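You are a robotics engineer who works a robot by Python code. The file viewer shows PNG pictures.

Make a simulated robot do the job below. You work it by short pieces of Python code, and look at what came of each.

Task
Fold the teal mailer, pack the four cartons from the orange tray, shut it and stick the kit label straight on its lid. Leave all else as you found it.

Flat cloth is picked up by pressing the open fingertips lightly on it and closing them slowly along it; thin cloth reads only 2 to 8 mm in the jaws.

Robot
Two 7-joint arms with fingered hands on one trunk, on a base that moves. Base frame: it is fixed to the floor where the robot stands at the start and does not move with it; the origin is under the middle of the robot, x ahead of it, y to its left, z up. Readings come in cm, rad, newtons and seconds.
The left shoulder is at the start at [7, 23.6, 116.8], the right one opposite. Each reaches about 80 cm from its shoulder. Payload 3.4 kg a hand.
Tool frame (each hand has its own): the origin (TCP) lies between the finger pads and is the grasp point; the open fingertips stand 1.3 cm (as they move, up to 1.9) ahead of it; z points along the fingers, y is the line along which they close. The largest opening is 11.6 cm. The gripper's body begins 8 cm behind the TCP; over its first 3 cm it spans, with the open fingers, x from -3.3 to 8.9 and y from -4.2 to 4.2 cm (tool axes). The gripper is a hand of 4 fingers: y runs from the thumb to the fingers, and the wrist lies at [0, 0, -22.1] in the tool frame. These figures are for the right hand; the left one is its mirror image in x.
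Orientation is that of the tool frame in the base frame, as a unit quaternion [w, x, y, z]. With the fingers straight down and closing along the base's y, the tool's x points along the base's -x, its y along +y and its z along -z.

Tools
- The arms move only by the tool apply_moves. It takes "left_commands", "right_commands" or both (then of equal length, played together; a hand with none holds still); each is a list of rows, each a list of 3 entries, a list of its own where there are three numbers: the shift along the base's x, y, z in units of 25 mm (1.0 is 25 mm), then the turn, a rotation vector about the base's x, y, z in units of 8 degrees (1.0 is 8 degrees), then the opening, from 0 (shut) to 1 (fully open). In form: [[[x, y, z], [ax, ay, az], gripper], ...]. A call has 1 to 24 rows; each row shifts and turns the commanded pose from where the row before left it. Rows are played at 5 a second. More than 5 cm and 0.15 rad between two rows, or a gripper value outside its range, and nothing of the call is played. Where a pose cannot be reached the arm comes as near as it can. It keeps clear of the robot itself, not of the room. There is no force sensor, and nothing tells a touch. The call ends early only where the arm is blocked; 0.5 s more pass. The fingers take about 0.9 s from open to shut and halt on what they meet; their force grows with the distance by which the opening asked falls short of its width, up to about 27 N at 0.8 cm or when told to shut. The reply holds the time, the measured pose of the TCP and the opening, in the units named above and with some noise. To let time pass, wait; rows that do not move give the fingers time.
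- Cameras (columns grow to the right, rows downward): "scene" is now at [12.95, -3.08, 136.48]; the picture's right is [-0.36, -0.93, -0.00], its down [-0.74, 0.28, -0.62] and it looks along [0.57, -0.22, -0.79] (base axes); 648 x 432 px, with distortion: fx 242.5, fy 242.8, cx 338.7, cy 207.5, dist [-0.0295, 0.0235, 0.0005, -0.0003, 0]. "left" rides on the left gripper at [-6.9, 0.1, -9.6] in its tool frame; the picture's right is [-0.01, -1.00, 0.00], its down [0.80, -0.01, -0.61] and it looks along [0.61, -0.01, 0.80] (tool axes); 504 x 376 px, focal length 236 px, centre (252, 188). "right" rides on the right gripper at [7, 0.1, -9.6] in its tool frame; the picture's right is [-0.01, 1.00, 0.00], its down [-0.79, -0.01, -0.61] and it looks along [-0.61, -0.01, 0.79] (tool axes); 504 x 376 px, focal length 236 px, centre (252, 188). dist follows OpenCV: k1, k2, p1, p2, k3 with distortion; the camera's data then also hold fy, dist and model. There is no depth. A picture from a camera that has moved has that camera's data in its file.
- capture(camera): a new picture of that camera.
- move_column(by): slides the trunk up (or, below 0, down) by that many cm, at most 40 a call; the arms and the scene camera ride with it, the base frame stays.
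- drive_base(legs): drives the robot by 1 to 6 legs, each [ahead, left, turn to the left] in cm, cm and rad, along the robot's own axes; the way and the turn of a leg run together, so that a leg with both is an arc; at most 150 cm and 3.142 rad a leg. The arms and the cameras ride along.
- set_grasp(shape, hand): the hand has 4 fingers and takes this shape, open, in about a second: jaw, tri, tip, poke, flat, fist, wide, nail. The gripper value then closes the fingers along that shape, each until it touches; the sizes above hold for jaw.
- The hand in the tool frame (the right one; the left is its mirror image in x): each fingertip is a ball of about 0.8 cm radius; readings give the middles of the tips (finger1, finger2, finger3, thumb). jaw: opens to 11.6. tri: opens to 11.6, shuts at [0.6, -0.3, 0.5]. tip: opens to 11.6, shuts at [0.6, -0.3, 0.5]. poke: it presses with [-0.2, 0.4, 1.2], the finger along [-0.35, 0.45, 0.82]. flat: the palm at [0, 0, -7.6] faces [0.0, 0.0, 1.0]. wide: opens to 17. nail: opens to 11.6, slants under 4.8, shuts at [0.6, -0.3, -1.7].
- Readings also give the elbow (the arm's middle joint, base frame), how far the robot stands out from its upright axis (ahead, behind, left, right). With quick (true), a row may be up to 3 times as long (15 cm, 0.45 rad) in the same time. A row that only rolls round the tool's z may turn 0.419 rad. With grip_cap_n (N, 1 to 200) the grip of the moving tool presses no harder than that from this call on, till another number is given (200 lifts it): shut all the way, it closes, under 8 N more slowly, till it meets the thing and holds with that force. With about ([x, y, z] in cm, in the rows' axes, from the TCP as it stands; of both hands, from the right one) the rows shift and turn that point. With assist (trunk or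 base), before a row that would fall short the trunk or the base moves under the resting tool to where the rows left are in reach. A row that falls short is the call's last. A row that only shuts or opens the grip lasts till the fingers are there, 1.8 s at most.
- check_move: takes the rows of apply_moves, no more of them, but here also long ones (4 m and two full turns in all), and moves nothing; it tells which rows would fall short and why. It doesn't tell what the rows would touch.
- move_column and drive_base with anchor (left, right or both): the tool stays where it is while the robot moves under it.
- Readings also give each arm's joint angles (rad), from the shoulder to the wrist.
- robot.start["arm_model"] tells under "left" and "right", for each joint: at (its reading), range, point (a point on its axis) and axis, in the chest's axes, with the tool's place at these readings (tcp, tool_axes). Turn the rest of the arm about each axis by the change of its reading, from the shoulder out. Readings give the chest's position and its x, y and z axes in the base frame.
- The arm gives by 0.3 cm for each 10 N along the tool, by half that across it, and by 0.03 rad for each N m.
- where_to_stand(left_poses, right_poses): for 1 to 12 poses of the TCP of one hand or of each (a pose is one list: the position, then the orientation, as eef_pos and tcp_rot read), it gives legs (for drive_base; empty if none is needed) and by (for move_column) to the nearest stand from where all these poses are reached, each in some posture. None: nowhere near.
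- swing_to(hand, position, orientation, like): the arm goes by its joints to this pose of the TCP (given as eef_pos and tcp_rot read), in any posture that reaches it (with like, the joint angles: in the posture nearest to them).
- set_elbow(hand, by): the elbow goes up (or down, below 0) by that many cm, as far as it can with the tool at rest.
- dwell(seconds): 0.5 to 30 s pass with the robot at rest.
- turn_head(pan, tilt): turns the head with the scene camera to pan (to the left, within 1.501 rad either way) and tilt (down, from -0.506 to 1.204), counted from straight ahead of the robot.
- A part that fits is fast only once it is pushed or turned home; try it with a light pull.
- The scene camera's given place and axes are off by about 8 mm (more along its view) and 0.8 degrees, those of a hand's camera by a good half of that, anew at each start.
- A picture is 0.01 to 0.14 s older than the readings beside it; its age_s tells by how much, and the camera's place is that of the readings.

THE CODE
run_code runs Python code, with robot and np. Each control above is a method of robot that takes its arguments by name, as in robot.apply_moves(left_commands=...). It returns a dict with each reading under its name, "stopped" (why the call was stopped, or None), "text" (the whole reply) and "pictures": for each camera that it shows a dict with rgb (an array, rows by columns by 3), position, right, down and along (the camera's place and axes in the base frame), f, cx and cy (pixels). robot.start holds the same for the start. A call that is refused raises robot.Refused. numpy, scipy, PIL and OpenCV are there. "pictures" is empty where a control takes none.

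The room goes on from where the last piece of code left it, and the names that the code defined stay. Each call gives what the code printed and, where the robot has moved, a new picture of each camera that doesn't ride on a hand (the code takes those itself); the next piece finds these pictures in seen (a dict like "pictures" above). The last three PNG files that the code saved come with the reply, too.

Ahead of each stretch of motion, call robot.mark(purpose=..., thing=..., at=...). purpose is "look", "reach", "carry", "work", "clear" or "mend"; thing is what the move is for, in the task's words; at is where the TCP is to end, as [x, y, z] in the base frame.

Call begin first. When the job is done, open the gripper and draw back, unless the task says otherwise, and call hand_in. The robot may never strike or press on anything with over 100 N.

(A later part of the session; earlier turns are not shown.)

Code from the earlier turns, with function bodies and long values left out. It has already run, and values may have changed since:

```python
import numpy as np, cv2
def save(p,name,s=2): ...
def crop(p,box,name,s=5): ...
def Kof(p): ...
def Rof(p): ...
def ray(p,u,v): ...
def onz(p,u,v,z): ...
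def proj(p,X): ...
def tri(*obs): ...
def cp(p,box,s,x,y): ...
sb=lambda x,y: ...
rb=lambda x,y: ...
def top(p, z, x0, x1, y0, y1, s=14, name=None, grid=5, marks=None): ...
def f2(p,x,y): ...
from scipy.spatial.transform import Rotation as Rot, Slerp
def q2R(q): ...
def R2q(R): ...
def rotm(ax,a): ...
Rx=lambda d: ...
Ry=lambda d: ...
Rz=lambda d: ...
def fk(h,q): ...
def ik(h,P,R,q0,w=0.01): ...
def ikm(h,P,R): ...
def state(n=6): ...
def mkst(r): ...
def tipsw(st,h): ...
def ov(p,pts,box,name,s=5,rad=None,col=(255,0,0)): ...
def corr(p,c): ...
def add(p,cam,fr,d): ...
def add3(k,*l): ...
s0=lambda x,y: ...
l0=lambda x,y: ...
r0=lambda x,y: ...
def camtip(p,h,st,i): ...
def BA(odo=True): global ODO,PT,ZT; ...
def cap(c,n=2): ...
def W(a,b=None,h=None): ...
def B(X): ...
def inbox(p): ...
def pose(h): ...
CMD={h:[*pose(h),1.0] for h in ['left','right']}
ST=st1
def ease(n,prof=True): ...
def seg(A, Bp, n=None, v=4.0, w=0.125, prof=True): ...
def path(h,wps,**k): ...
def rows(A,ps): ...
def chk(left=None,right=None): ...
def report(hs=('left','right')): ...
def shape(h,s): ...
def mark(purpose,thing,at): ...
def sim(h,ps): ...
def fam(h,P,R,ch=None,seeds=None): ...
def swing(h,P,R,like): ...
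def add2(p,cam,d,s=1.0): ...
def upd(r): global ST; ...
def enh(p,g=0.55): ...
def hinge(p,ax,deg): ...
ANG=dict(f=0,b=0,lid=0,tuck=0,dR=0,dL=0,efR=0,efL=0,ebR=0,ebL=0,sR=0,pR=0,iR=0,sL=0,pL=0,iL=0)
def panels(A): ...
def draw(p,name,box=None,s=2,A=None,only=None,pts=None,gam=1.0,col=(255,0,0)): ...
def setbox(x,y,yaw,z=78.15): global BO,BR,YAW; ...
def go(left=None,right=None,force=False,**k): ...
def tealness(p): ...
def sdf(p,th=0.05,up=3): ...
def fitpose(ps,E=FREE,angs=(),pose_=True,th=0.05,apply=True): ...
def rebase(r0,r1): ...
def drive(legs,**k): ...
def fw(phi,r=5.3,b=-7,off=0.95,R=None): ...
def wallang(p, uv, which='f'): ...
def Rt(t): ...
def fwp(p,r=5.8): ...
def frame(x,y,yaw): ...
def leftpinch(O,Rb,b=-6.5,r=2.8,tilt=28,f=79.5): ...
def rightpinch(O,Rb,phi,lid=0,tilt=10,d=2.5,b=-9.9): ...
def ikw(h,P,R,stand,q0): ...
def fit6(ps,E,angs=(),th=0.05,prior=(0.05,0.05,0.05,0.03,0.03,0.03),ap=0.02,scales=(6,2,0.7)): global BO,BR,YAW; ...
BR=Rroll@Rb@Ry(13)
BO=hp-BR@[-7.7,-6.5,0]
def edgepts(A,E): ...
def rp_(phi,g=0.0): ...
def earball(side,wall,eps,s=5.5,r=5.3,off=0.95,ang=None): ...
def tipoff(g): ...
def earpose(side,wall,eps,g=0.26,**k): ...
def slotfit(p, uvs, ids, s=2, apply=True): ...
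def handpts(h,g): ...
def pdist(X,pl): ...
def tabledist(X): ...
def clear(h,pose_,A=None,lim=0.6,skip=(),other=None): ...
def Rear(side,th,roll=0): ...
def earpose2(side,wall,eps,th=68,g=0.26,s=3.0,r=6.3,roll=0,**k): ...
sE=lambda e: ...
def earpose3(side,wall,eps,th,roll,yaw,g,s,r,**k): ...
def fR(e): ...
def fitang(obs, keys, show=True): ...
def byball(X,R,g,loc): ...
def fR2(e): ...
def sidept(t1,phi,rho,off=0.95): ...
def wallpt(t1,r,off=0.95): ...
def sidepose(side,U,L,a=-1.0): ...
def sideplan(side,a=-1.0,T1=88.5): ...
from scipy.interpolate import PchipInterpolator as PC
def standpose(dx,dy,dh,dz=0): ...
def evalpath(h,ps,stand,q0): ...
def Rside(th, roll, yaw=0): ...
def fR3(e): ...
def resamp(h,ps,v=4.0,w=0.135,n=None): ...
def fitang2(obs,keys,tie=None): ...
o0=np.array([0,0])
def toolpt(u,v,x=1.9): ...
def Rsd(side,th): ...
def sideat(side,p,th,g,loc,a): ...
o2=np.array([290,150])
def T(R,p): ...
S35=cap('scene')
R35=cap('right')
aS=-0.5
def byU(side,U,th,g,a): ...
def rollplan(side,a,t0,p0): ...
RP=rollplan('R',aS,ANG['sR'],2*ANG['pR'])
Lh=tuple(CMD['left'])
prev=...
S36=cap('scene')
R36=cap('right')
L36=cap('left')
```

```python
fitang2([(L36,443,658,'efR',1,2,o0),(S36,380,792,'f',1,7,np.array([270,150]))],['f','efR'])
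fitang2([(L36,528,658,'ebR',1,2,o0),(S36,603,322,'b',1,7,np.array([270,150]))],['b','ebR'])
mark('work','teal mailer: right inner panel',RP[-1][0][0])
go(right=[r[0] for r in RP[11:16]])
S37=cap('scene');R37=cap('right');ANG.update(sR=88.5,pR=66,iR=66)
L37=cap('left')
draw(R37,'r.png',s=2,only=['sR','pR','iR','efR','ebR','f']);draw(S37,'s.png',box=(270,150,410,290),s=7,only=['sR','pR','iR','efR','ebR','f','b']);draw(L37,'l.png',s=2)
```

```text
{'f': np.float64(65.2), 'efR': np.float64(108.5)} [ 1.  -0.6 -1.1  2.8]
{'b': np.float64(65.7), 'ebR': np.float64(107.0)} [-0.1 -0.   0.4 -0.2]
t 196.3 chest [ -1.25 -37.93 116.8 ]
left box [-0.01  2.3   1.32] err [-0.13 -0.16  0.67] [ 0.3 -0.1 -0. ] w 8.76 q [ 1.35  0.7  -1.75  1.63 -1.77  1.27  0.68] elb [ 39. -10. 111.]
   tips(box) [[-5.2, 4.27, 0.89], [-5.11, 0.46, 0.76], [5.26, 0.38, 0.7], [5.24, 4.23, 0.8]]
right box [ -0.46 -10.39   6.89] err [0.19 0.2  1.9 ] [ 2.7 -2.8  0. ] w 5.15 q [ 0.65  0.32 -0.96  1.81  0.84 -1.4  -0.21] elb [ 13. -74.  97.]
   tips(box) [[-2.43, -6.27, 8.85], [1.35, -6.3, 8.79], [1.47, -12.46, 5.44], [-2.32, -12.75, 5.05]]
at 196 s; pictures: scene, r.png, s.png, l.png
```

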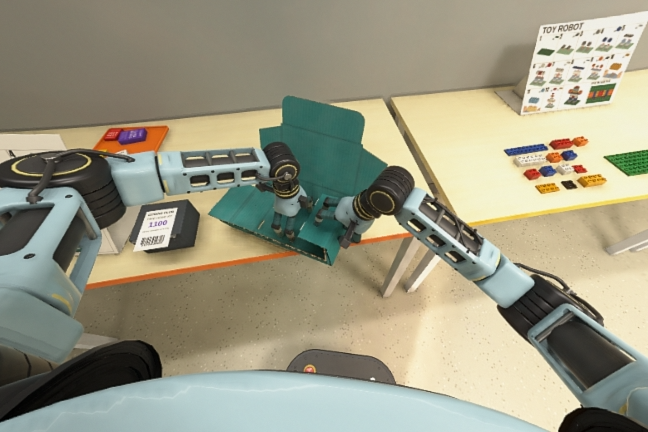

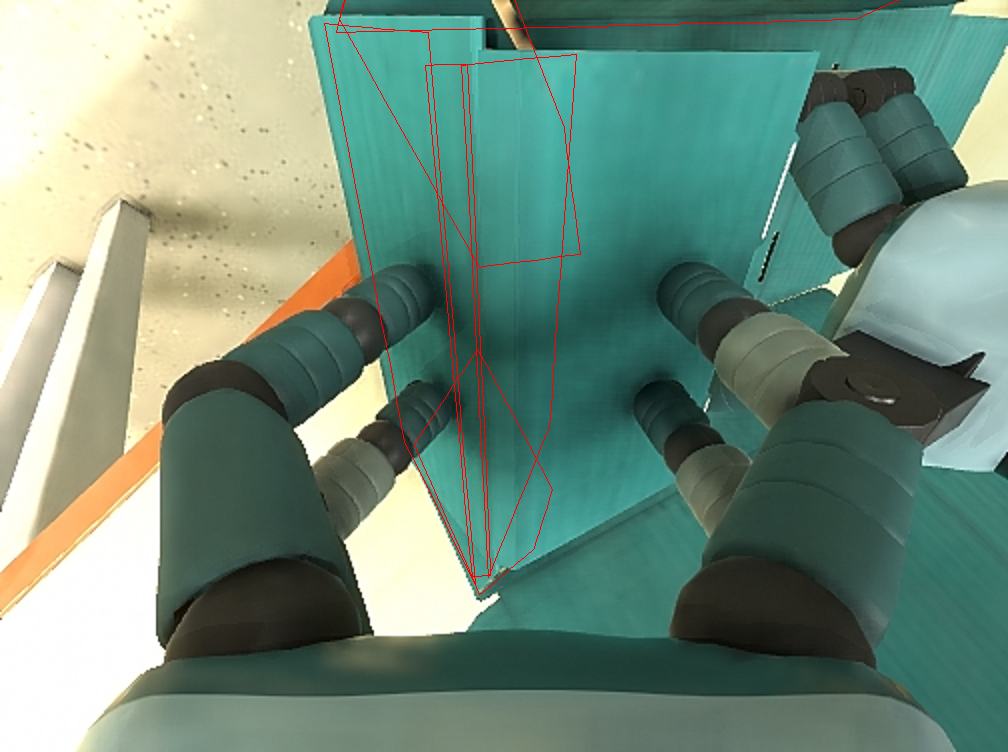

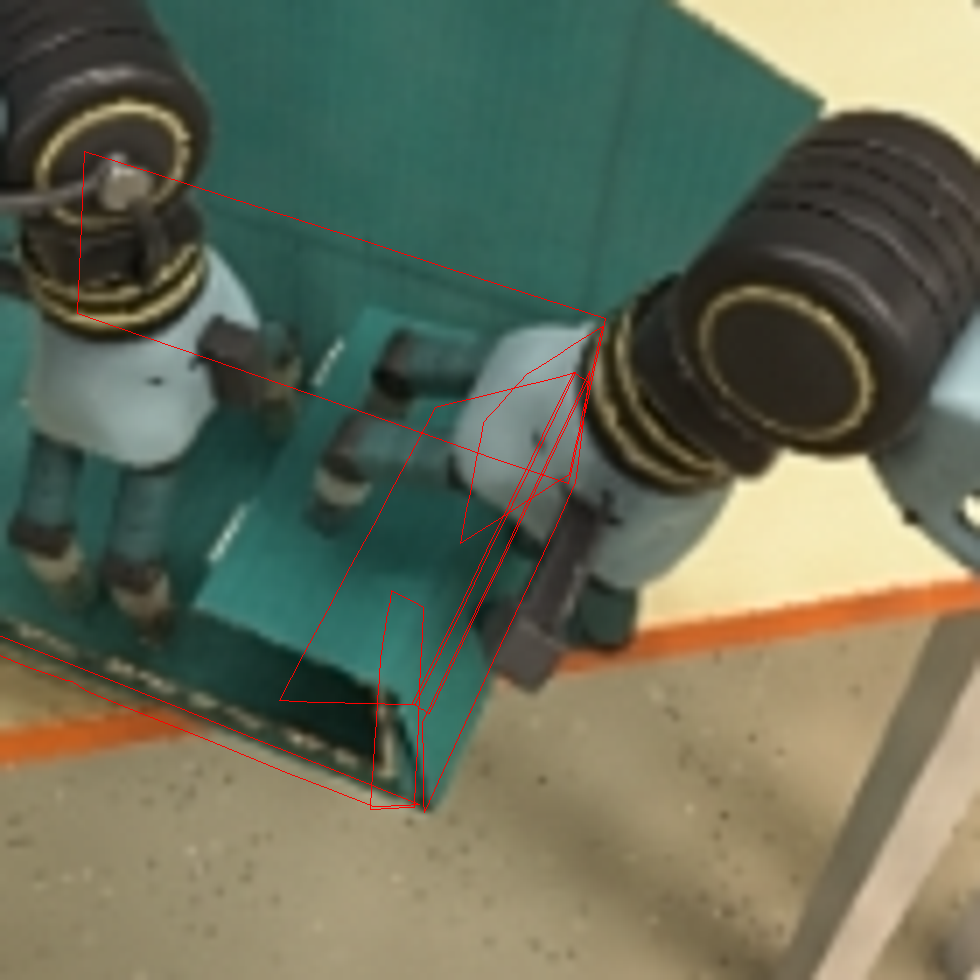

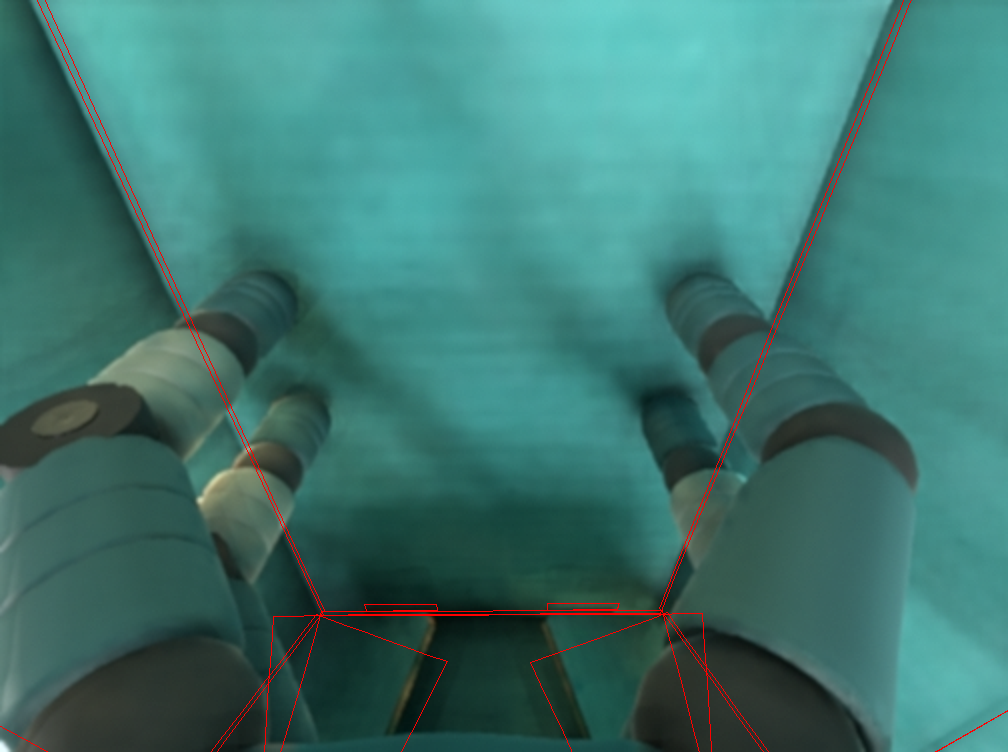

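```python
ph=sidepose('R',np.array([-5.25,8.2]),np.array([0.95,4.5]),aS)
ps=seg(tuple(CMD['right']),ph,3,prof=False)
mark('mend','teal mailer: right inner panel',ph[0])
go(right=ps)
S38=cap('scene');R38=cap('right');L38=cap('left')
ANG.update(sR=90,pR=46,iR=46,f=78,b=77,efR=122,ebR=122)
fitpose([S38],{'tuck':[1,2,3,4,5],'dR':[4,5],'dL':[3,4,5],'iL':[0,1],'efL':[1,2]},angs=('b','lid'))
draw(R38,'r.png',s=2,only=['sR','pR','iR','efR','ebR','f']);draw(S38,'s.png',box=(190,80,410,290),s=5);draw(L38,'l.png',s=2)
```

```text
t 197.7 chest [ -0.89 -37.98 116.82]
left box [0.2  2.3  1.44] err [ 0.05 -0.27  0.79] [-0.3  0.  -0. ] w 8.54 q [ 1.35  0.71 -1.75  1.64 -1.77  1.26  0.69] elb [ 39. -10. 111.]
   tips(box) [[-4.99, 4.27, 0.97], [-4.91, 0.43, 0.95], [5.16, 0.34, 0.96], [5.24, 4.2, 0.94]]
right box [ -0.37 -10.01   7.32] err [0.2  0.06 0.58] [ 0.4 -0.6 -0.1] w 5.85 q [ 0.63  0.33 -0.94  1.84  0.85 -1.37 -0.22] elb [ 12. -74.  96.]
   tips(box) [[-2.31, -6.45, 8.9], [1.6, -6.36, 8.94], [1.57, -12.85, 5.03], [-2.22, -12.79, 4.99]]
fit [ 47.88 -38.58 -35.25  71.8   -0.61  -0.3 ] inliers 0.9
at 198 s; pictures: scene, r.png, s.png, l.png
```

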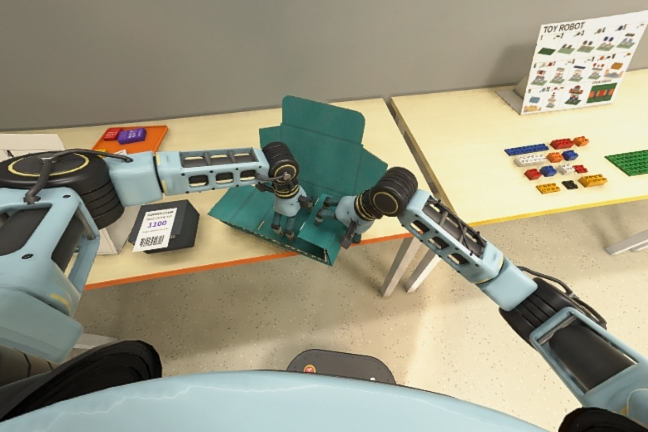

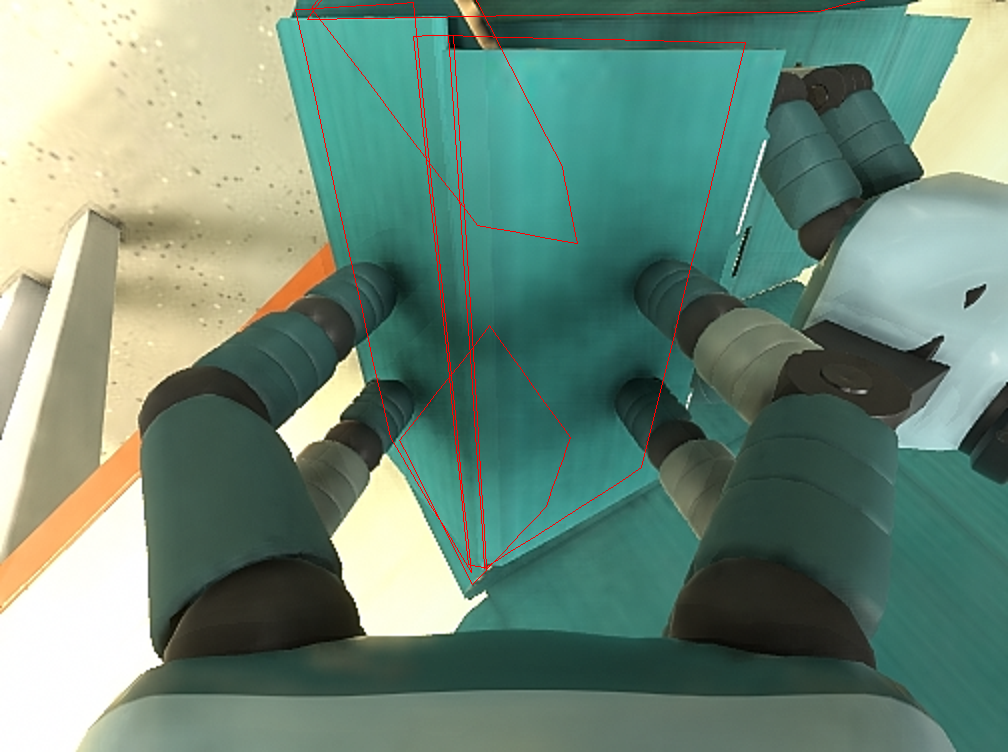

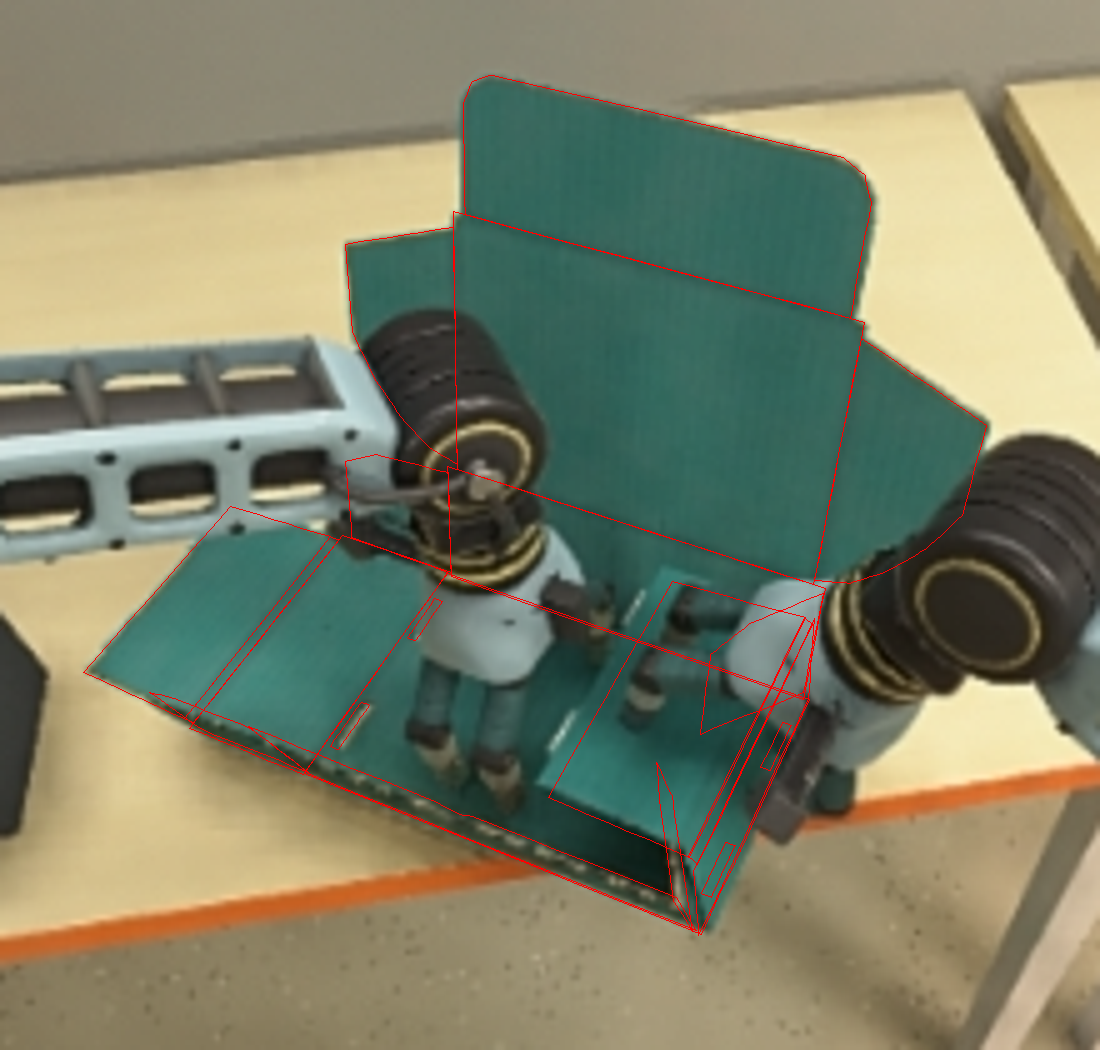

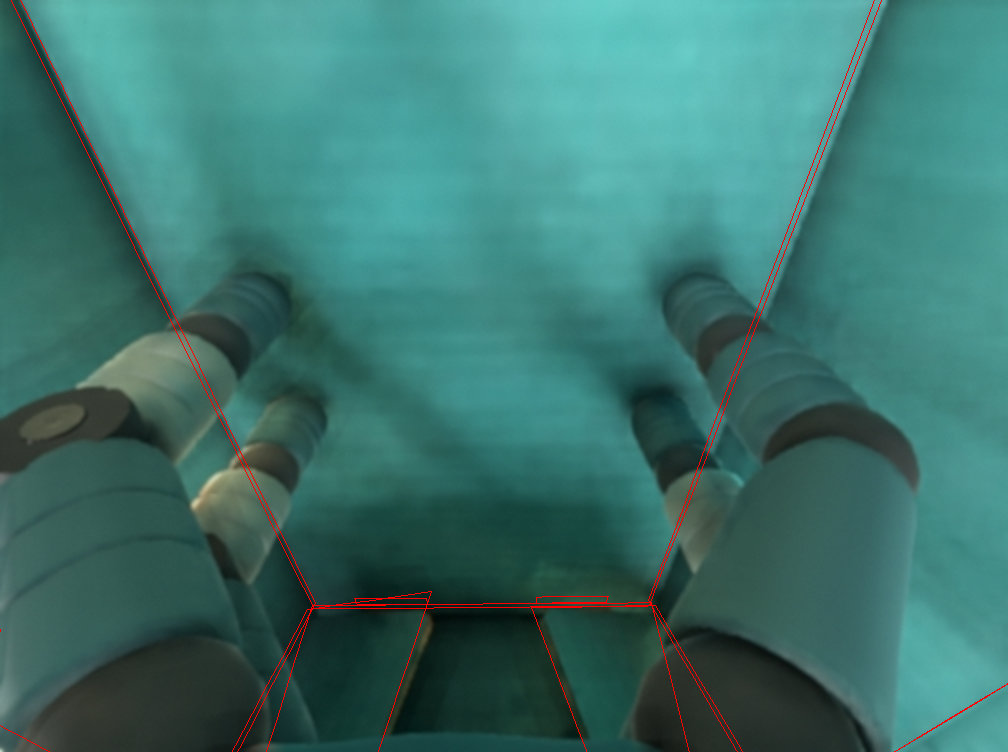

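```python
setbox(47.93,-38.72,-35.25,BO[2]);ANG.update(f=74,b=72,efR=120,ebR=120,sR=93)
def RearLo(th,roll=0,yaw=0):
    c,s=np.cos(np.radians(th)),np.sin(np.radians(th))
    return Rz(yaw)@Ry(roll)@np.array([[0,-s,c],[-1,0,0],[0,-c,-s]]).T
def earL(wall,eps,th,roll,yaw,g,s,r,**k):
    w=1 if wall=='b' else -1;X=earball('L',wall,eps,s=s,r=r,**k);R=RearLo(th,roll,yaw)
    return W(X-R@np.array([1.9,-w*tipoff(g),0.45])),BR@R,g
def bL(e):
    I=lambda xs,ys:float(np.interp(e,xs,ys))
    return earL('b',e,th=I([0,60,150],[90,85,58]),roll=I([0,150],[-8,-12]),yaw=I([0,70],[0,-8]),g=0.26,s=I([0,30,150],[2.4,2.1,2.6]),r=I([0,110],[6.3,6.0]))
Rh=(pose('right')[0],pose('right')[1],0.5)
es=[-5,8,22,36,50,64,78,92,106,120,133,144,151]
ps=[bL(e) for e in es];p0=ps[0];b0=B(p0[0]);Lc=tuple(CMD['left'])
kn=PC([0,0.1,0.3,0.62,0.78,0.9,1],[B(Lc[0]),[0.1,3.0,2.3],[0.3,9,2.8],[2.0,20.5,2.6],[4.6,23.0,2.3],[b0[0]-0.2,22.6,2.1],b0])
rv=Rot.from_matrix(p0[1]@Lc[1].T).as_rotvec();N=13
ap=[(W(kn(i/N)),Rot.from_rotvec(rv*np.interp(i/N,[0.3,0.8],[0,1])).as_matrix()@Lc[1],float(np.interp(i/N,[0.1,0.5],[0.75,0.26]))) for i in range(1,N+1)]
Q,E=evalpath('left',ap+ps,standpose(0,0,0),ST['left_q']);print(E)
for p,q in zip(ap,Q): print(B(p[0]).round(1),q.round(2),clear('left',p,ANG,other=Rh,lim=0.5))
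for e,p,q in zip(es,ps,Q[N:]): print(e,B(p[0]).round(1),q.round(2),clear('left',p,dict(ANG,ebL=max(e,0)),other=Rh,lim=0.4))
chk(ap+ps,None)
```

```text
0.0005432111885572499
[0.1 2.8 2.1] [ 1.36  0.72 -1.74  1.64 -1.76  1.28  0.67] []
[0.1 4.  2.5] [ 1.37  0.75 -1.74  1.64 -1.75  1.28  0.64] []
[0.2 6.5 2.7] [ 1.37  0.79 -1.73  1.61 -1.73  1.28  0.57] []
[0.3 9.3 2.8] [ 1.37  0.83 -1.73  1.58 -1.71  1.27  0.49] []
[ 0.5 12.1  2.8] [ 1.37  0.87 -1.72  1.54 -1.7   1.24  0.41] []
[ 0.9 15.3  2.7] [ 1.37  0.91 -1.72  1.48 -1.69  1.22  0.32] []
[ 1.4 18.2  2.7] [ 1.36  0.92 -1.7   1.41 -1.67  1.19  0.22] []
[ 2.  20.4  2.6] [ 1.35  0.92 -1.69  1.34 -1.65  1.17  0.15] []
[ 3.  22.   2.5] [ 1.34  0.9  -1.68  1.25 -1.63  1.15  0.08] []
[ 4.4 23.   2.3] [ 1.33  0.86 -1.67  1.16 -1.61  1.13  0.02] []
[ 6.4 22.9  2.2] [ 1.33  0.78 -1.66  1.04 -1.59  1.13 -0.02] [(0.49, 'tipc+', 'iL'), (0.49, 'tipo+', 'iL')]
[ 7.4 22.3  2. ] [ 1.33  0.73 -1.65  0.99 -1.58  1.13 -0.03] [(0.34, 'tipc+', 'iL'), (0.34, 'tipo+', 'pL'), (0.35, 'tipo+', 'iL'), (0.43, 'tipo+', 'sL')]
[ 7.5 19.8  1.8] [ 1.33  0.73 -1.67  1.07 -1.61  1.12  0.06] [(0.09, 'tipc+', 'iL'), (0.09, 'tipo+', 'sL'), (0.46, 'fino-', 'ebL'), (0.48, 'tipc+', 'table'), (0.48, 'tipo+', 'table')]
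-5 [ 7.5 19.8  1.8] [ 1.33  0.73 -1.67  1.07 -1.62  1.12  0.06] [(0.09, 'tipc+', 'iL'), (0.09, 'tipo+', 'sL')]
8 [ 6.2 20.   2.1] [ 1.33  0.8  -1.67  1.15 -1.61  1.12  0.06] [(-0.1, 'fino-', 'ebL'), (0.13, 'tipo-', 'ebL'), (0.39, 'tipc+', 'iL')]
22 [ 4.7 19.9  2.4] [ 1.33  0.86 -1.66  1.24 -1.6   1.11  0.04] [(-0.11, 'fino-', 'ebL'), (0.12, 'tipo-', 'ebL')]
36 [ 3.4 19.4  2.7] [ 1.33  0.92 -1.66  1.32 -1.6   1.11  0.03] [(-0.09, 'fino-', 'ebL'), (0.12, 'tipo-', 'ebL')]
50 [ 2.3 18.6  3.1] [ 1.33  0.97 -1.66  1.39 -1.59  1.1   0.02] [(-0.06, 'fino-', 'ebL'), (0.12, 'tipo-', 'ebL')]
64 [ 1.5 17.5  3.4] [ 1.32  1.   -1.65  1.44 -1.56  1.1  -0.01] [(0.04, 'fino-', 'ebL'), (0.12, 'tipo-', 'ebL')]
78 [ 0.9 16.2  3.5] [ 1.3   1.02 -1.63  1.45 -1.48  1.1  -0.07] [(0.11, 'tipo-', 'ebL'), (0.16, 'fino-', 'ebL')]
92 [ 0.7 14.7  3.5] [ 1.28  1.02 -1.61  1.44 -1.41  1.1  -0.11] [(0.11, 'tipo-', 'ebL'), (0.22, 'fino-', 'ebL')]
106 [ 0.8 13.2  3.4] [ 1.26  1.   -1.59  1.42 -1.33  1.11 -0.16] [(0.11, 'tipo-', 'ebL'), (0.26, 'fino-', 'ebL')]
120 [ 1.2 11.8  3.2] [ 1.23  0.97 -1.56  1.37 -1.26  1.11 -0.22] [(0.1, 'tipo-', 'ebL'), (0.28, 'fino-', 'ebL')]
133 [ 1.8 10.5  2.9] [ 1.2   0.93 -1.54  1.31 -1.19  1.13 -0.28] [(0.1, 'tipo-', 'ebL'), (0.26, 'fino-', 'ebL'), (0.26, 'tipc+', 'sL'), (0.28, 'tipc+', 'base')]
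144 [2.5 9.6 2.6] [ 1.18  0.88 -1.52  1.23 -1.13  1.15 -0.33] [(-0.13, 'tipc+', 'base'), (0.1, 'tipo-', 'ebL'), (0.21, 'fino-', 'ebL'), (0.21, 'tipc+', 'sL'), (0.26, 'tipc+', 'table')]
151 [3.1 9.1 2.4] [ 1.16  0.84 -1.51  1.17 -1.1   1.17 -0.37] [(-0.39, 'tipc+', 'base'), (-0.0, 'tipc+', 'table'), (0.1, 'tipo-', 'ebL'), (0.17, 'fino-', 'ebL'), (0.19, 'finc+', 'base'), (0.37, 'tipc-', 'ebL')]
check: every row is in reach
left fingertips at the last pose, as now bent (base frame): [[53.1, -28.9, 78.0], [50.5, -31.0, 79.9], [57.8, -37.9, 82.0], [60.4, -35.9, 80.1]]
at 198 s; pictures: scene
```

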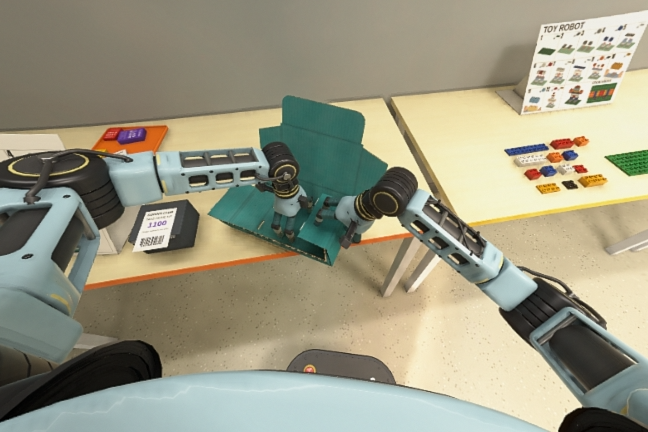

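```python
def bL(e):
    I=lambda xs,ys:float(np.interp(e,xs,ys))
    return earL('b',e,th=I([0,60,150],[90,85,60]),roll=I([40,150],[0,-9]),yaw=I([0,70],[0,-8]),g=0.26,s=I([0,30,80,150],[2.5,2.0,2.0,3.5]),r=I([0,110],[6.3,6.0]))
ps=[bL(e) for e in es];p0=ps[0];b0=B(p0[0])
kn=PC([0,0.1,0.3,0.62,0.78,0.9,1],[B(Lc[0]),[0.1,3.0,2.3],[0.3,9,2.8],[2.0,20.5,2.6],[4.6,23.0,2.4],[b0[0]-0.2,22.6,2.3],b0])
rv=Rot.from_matrix(p0[1]@Lc[1].T).as_rotvec()
ap=[(W(kn(i/N)),Rot.from_rotvec(rv*np.interp(i/N,[0.3,0.8],[0,1])).as_matrix()@Lc[1],float(np.interp(i/N,[0.1,0.5],[0.75,0.26]))) for i in range(1,N+1)]
for e,p in zip(es,ps): print(e,B(p[0]).round(1),clear('left',p,dict(ANG,ebL=max(e,0)),other=Rh,lim=0.3))
mark('reach','teal mailer: back left ear',p0[0])
go(left=ap)
S39=cap('scene');L39=cap('left')
fitpose([S39],{'tuck':[1,2,3,4,5],'dR':[4,5],'dL':[5],'iL':[0],'efL':[1,2]},angs=('b','lid'),apply=False)
draw(S39,'s.png',box=(190,80,410,290),s=5);draw(L39,'l.png',s=2)
```

```text
-5 [ 7.6 19.8  2.2] [(-0.11, 'palm', 'dL')]
8 [ 6.2 20.   2.5] [(0.13, 'tipo-', 'ebL'), (0.21, 'fino-', 'ebL')]
22 [ 4.8 19.9  2.7] [(0.12, 'tipo-', 'ebL'), (0.21, 'fino-', 'ebL')]
36 [ 3.4 19.4  3. ] [(0.12, 'tipo-', 'ebL'), (0.19, 'fino-', 'ebL')]
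50 [ 2.3 18.6  3.3] [(0.12, 'tipo-', 'ebL'), (0.16, 'fino-', 'ebL')]
64 [ 1.4 17.5  3.5] [(0.12, 'tipo-', 'ebL'), (0.14, 'fino-', 'ebL')]
78 [ 0.8 16.2  3.5] [(0.11, 'tipo-', 'ebL'), (0.17, 'fino-', 'ebL')]
92 [ 0.6 14.7  3.7] [(0.11, 'tipo-', 'ebL'), (0.19, 'fino-', 'ebL')]
106 [ 0.8 13.3  3.8] [(0.11, 'tipo-', 'ebL'), (0.21, 'fino-', 'ebL')]
120 [ 1.2 11.8  3.8] [(0.1, 'tipo-', 'ebL'), (0.22, 'fino-', 'ebL')]
133 [ 1.9 10.6  3.7] [(0.1, 'tipo-', 'ebL'), (0.2, 'fino-', 'ebL')]
144 [2.7 9.6 3.5] [(0.1, 'tipo-', 'ebL'), (0.16, 'fino-', 'ebL')]
151 [3.3 9.1 3.4] [(0.1, 'tipo-', 'ebL'), (0.12, 'fino-', 'ebL')]
t 201.6 chest [ -0.67 -37.79 116.83]
left box [ 7.5  19.83  2.19] err [-0.07  0.04 -0.03] [ 0.1 -0.2  0.2] w 3.04 q [ 1.34  0.62 -1.65  0.89 -1.59  1.29  0.  ] elb [ 40. -12. 111.]
   tips(box) [[5.21, 21.68, 1.65], [5.19, 17.99, 1.76], [9.82, 17.96, 1.72], [9.77, 21.65, 1.72]]
right box [-0.21 -9.9   7.33] err [0.31 0.19 0.59] [ 0.7 -0.6 -0.1] w 5.62 q [ 0.63  0.33 -0.94  1.84  0.85 -1.37 -0.21] elb [ 12. -74.  96.]
   tips(box) [[-2.05, -6.57, 8.78], [1.68, -6.58, 8.85], [1.73, -12.72, 5.02], [-2.07, -12.66, 4.99]]
fit [ 47.93 -38.68 -35.05  71.53   0.16  -0.52] inliers 0.9
at 202 s; pictures: scene, s.png, l.png
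```

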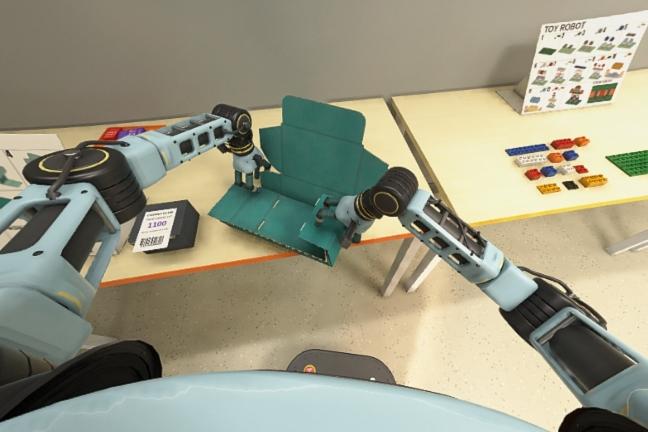

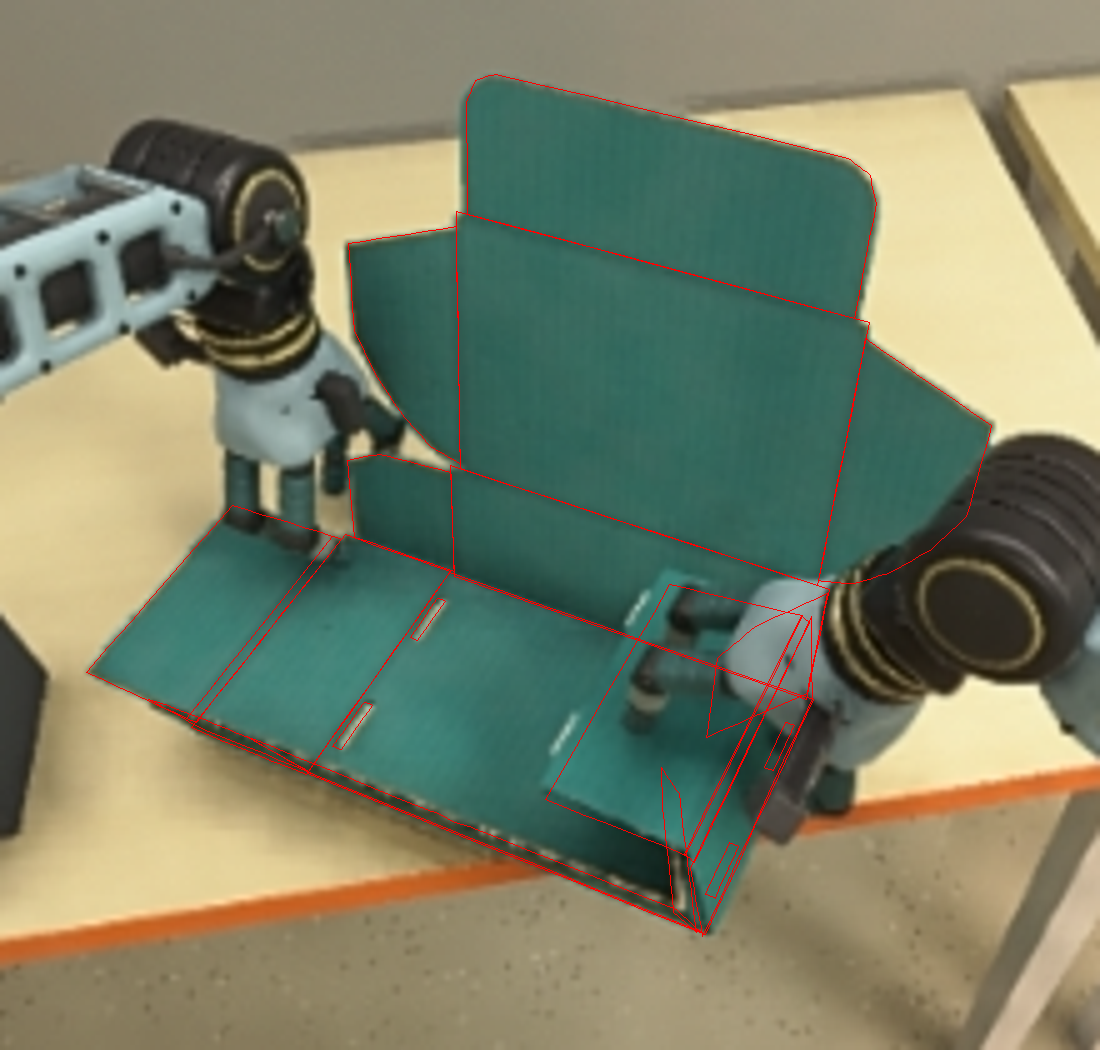

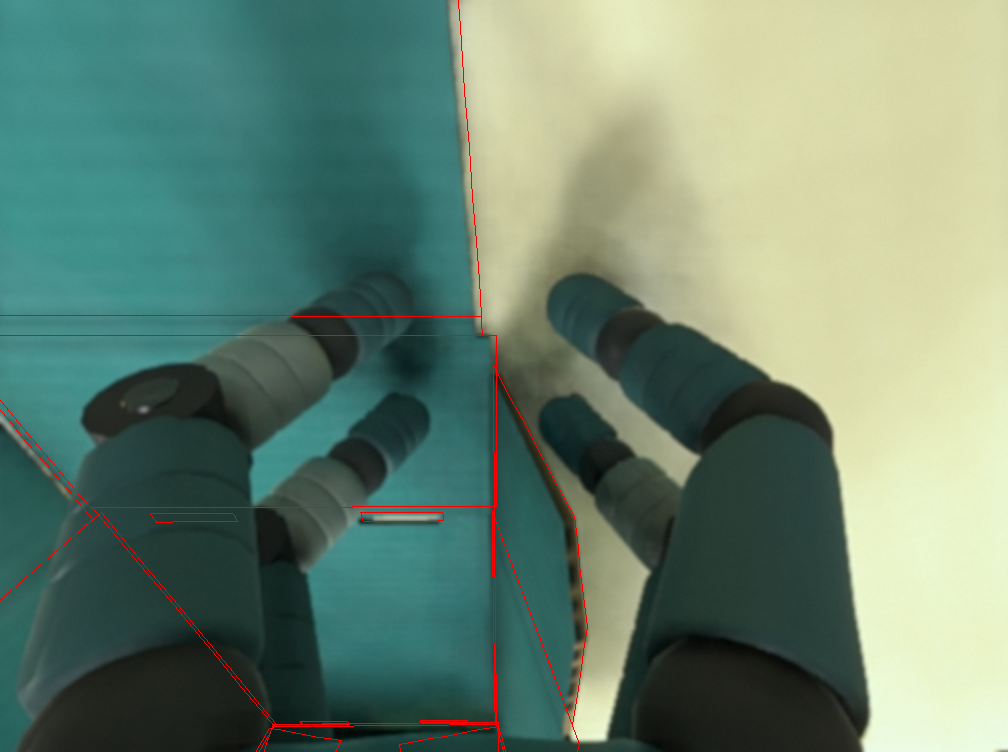

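```python
mark('work','teal mailer: back left ear',ps[-1][0])
go(left=ps[1:6])
S40=cap('scene');L40=cap('left');ANG['ebL']=64
fitpose([S40],{'tuck':[1,2,3,4,5],'dR':[4,5],'dL':[5],'iL':[0],'efL':[1,2]},angs=('b','lid'),apply=False)
draw(S40,'s.png',box=(190,80,410,290),s=5);draw(L40,'l.png',s=2)
```

```text
t 203.1 chest [ -0.7  -37.77 116.86]
left box [ 1.51 17.34  3.45] err [-0.03 -0.18 -0.05] [-0.1 -0.3  0.2] w 3.05 q [ 1.36  0.92 -1.67  1.35 -1.54  1.24  0.  ] elb [ 37.  -5. 113.]
   tips(box) [[-0.51, 19.39, 2.63], [-1.01, 15.77, 3.13], [3.58, 15.15, 3.27], [4.01, 18.8, 2.87]]
right box [-0.24 -9.94  7.32] err [0.26 0.17 0.59] [ 0.6 -0.6 -0. ] w 5.62 q [ 0.63  0.33 -0.94  1.84  0.85 -1.37 -0.22] elb [ 12. -74.  96.]
   tips(box) [[-2.09, -6.8, 8.8], [1.64, -6.62, 8.84], [1.7, -12.77, 5.02], [-2.14, -12.84, 4.92]]
fit [ 47.72 -38.62 -34.22  70.58   1.39  -0.47] inliers 0.92
at 203 s; pictures: scene, s.png, l.png
```

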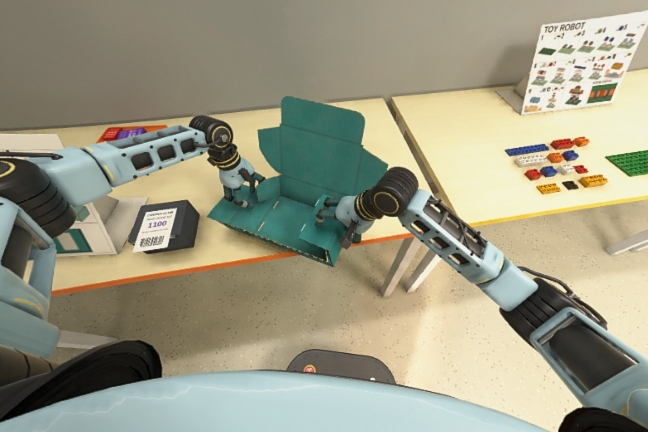

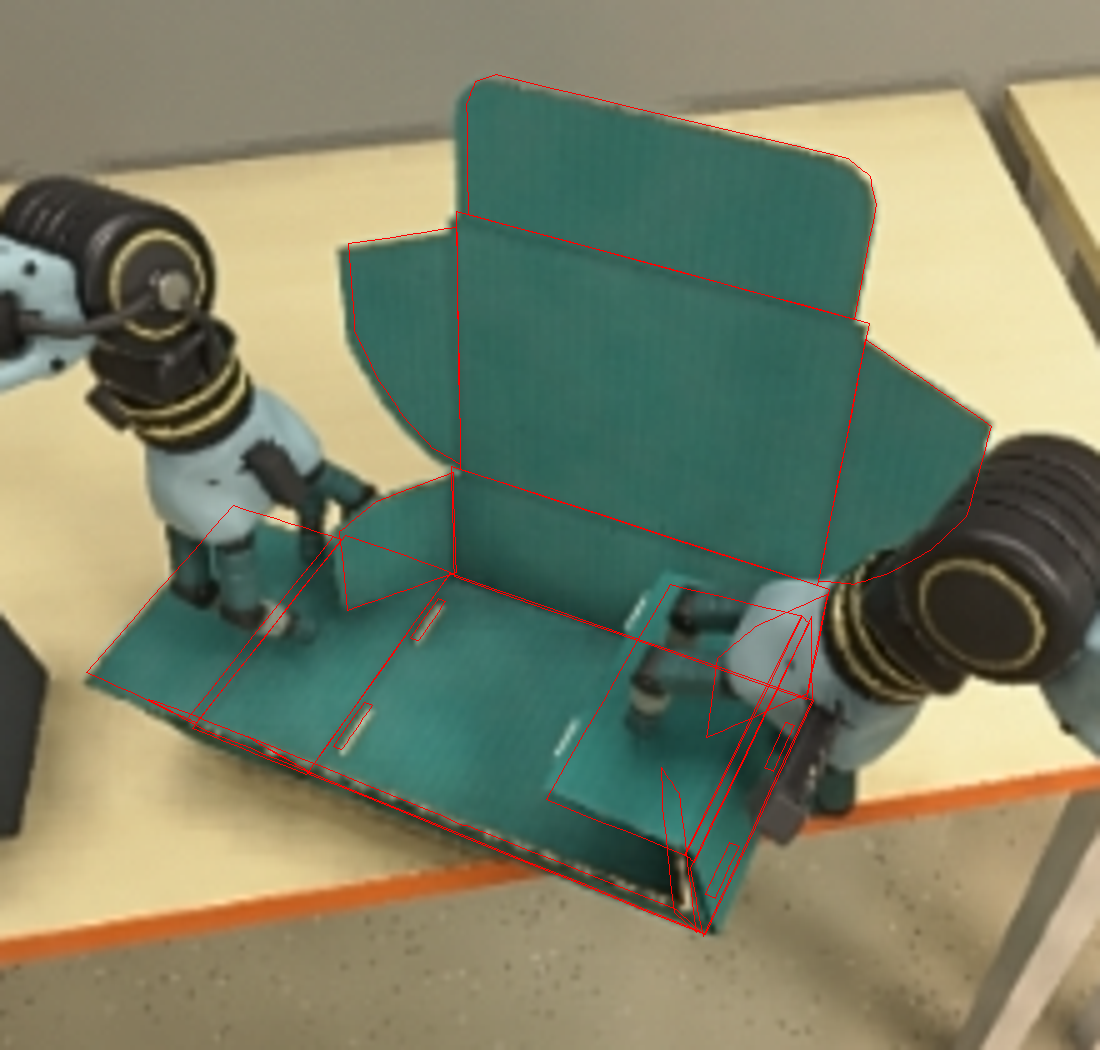

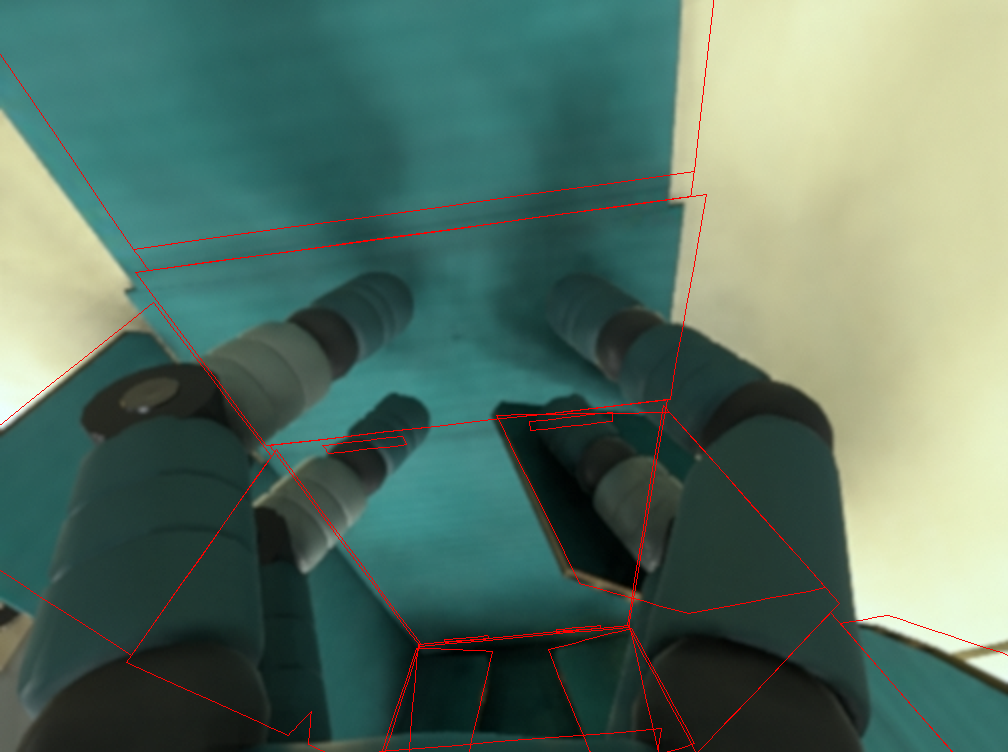

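```python
setbox(47.74,-38.62,-34.2,BO[2]);ANG['b']=71
ps=[bL(e) for e in es[6:]]
go(left=ps)
upd(robot.dwell(seconds=2.5))
S41=cap('scene');L41=cap('left');ANG['ebL']=150
fitpose([S41],{'tuck':[1,2,3,4,5],'dR':[4,5],'dL':[5],'iL':[0],'efL':[1,2]},angs=('b','lid'),apply=False)
draw(S41,'s.png',box=(190,80,410,290),s=5);draw(L41,'l.png',s=2)
```

```text
t 205.7 chest [ -0.8  -37.81 116.93]
left box [3.33 8.97 3.43] err [-0.14 -0.09 -0.03] [ 0.  -0.2 -0. ] w 3.07 q [ 1.2   0.87 -1.52  1.25 -1.16  1.19 -0.25] elb [ 37.  -6. 110.]
   tips(box) [[1.49, 10.58, 1.7], [0.72, 7.52, 3.61], [5.24, 6.82, 4.33], [5.94, 9.95, 2.49]]
right box [-0.21 -9.82  7.32] err [0.32 0.24 0.59] [ 0.7 -0.6  0.1] w 5.61 q [ 0.63  0.34 -0.94  1.84  0.86 -1.37 -0.22] elb [ 12. -74.  96.]
   tips(box) [[-2.02, -6.5, 8.86], [1.74, -6.53, 8.84], [1.69, -12.67, 5.01], [-2.14, -12.61, 5.07]]
fit [ 47.74 -38.63 -34.15  71.76   0.19  -0.48] inliers 0.92
at 208 s; pictures: scene, s.png, l.png
```

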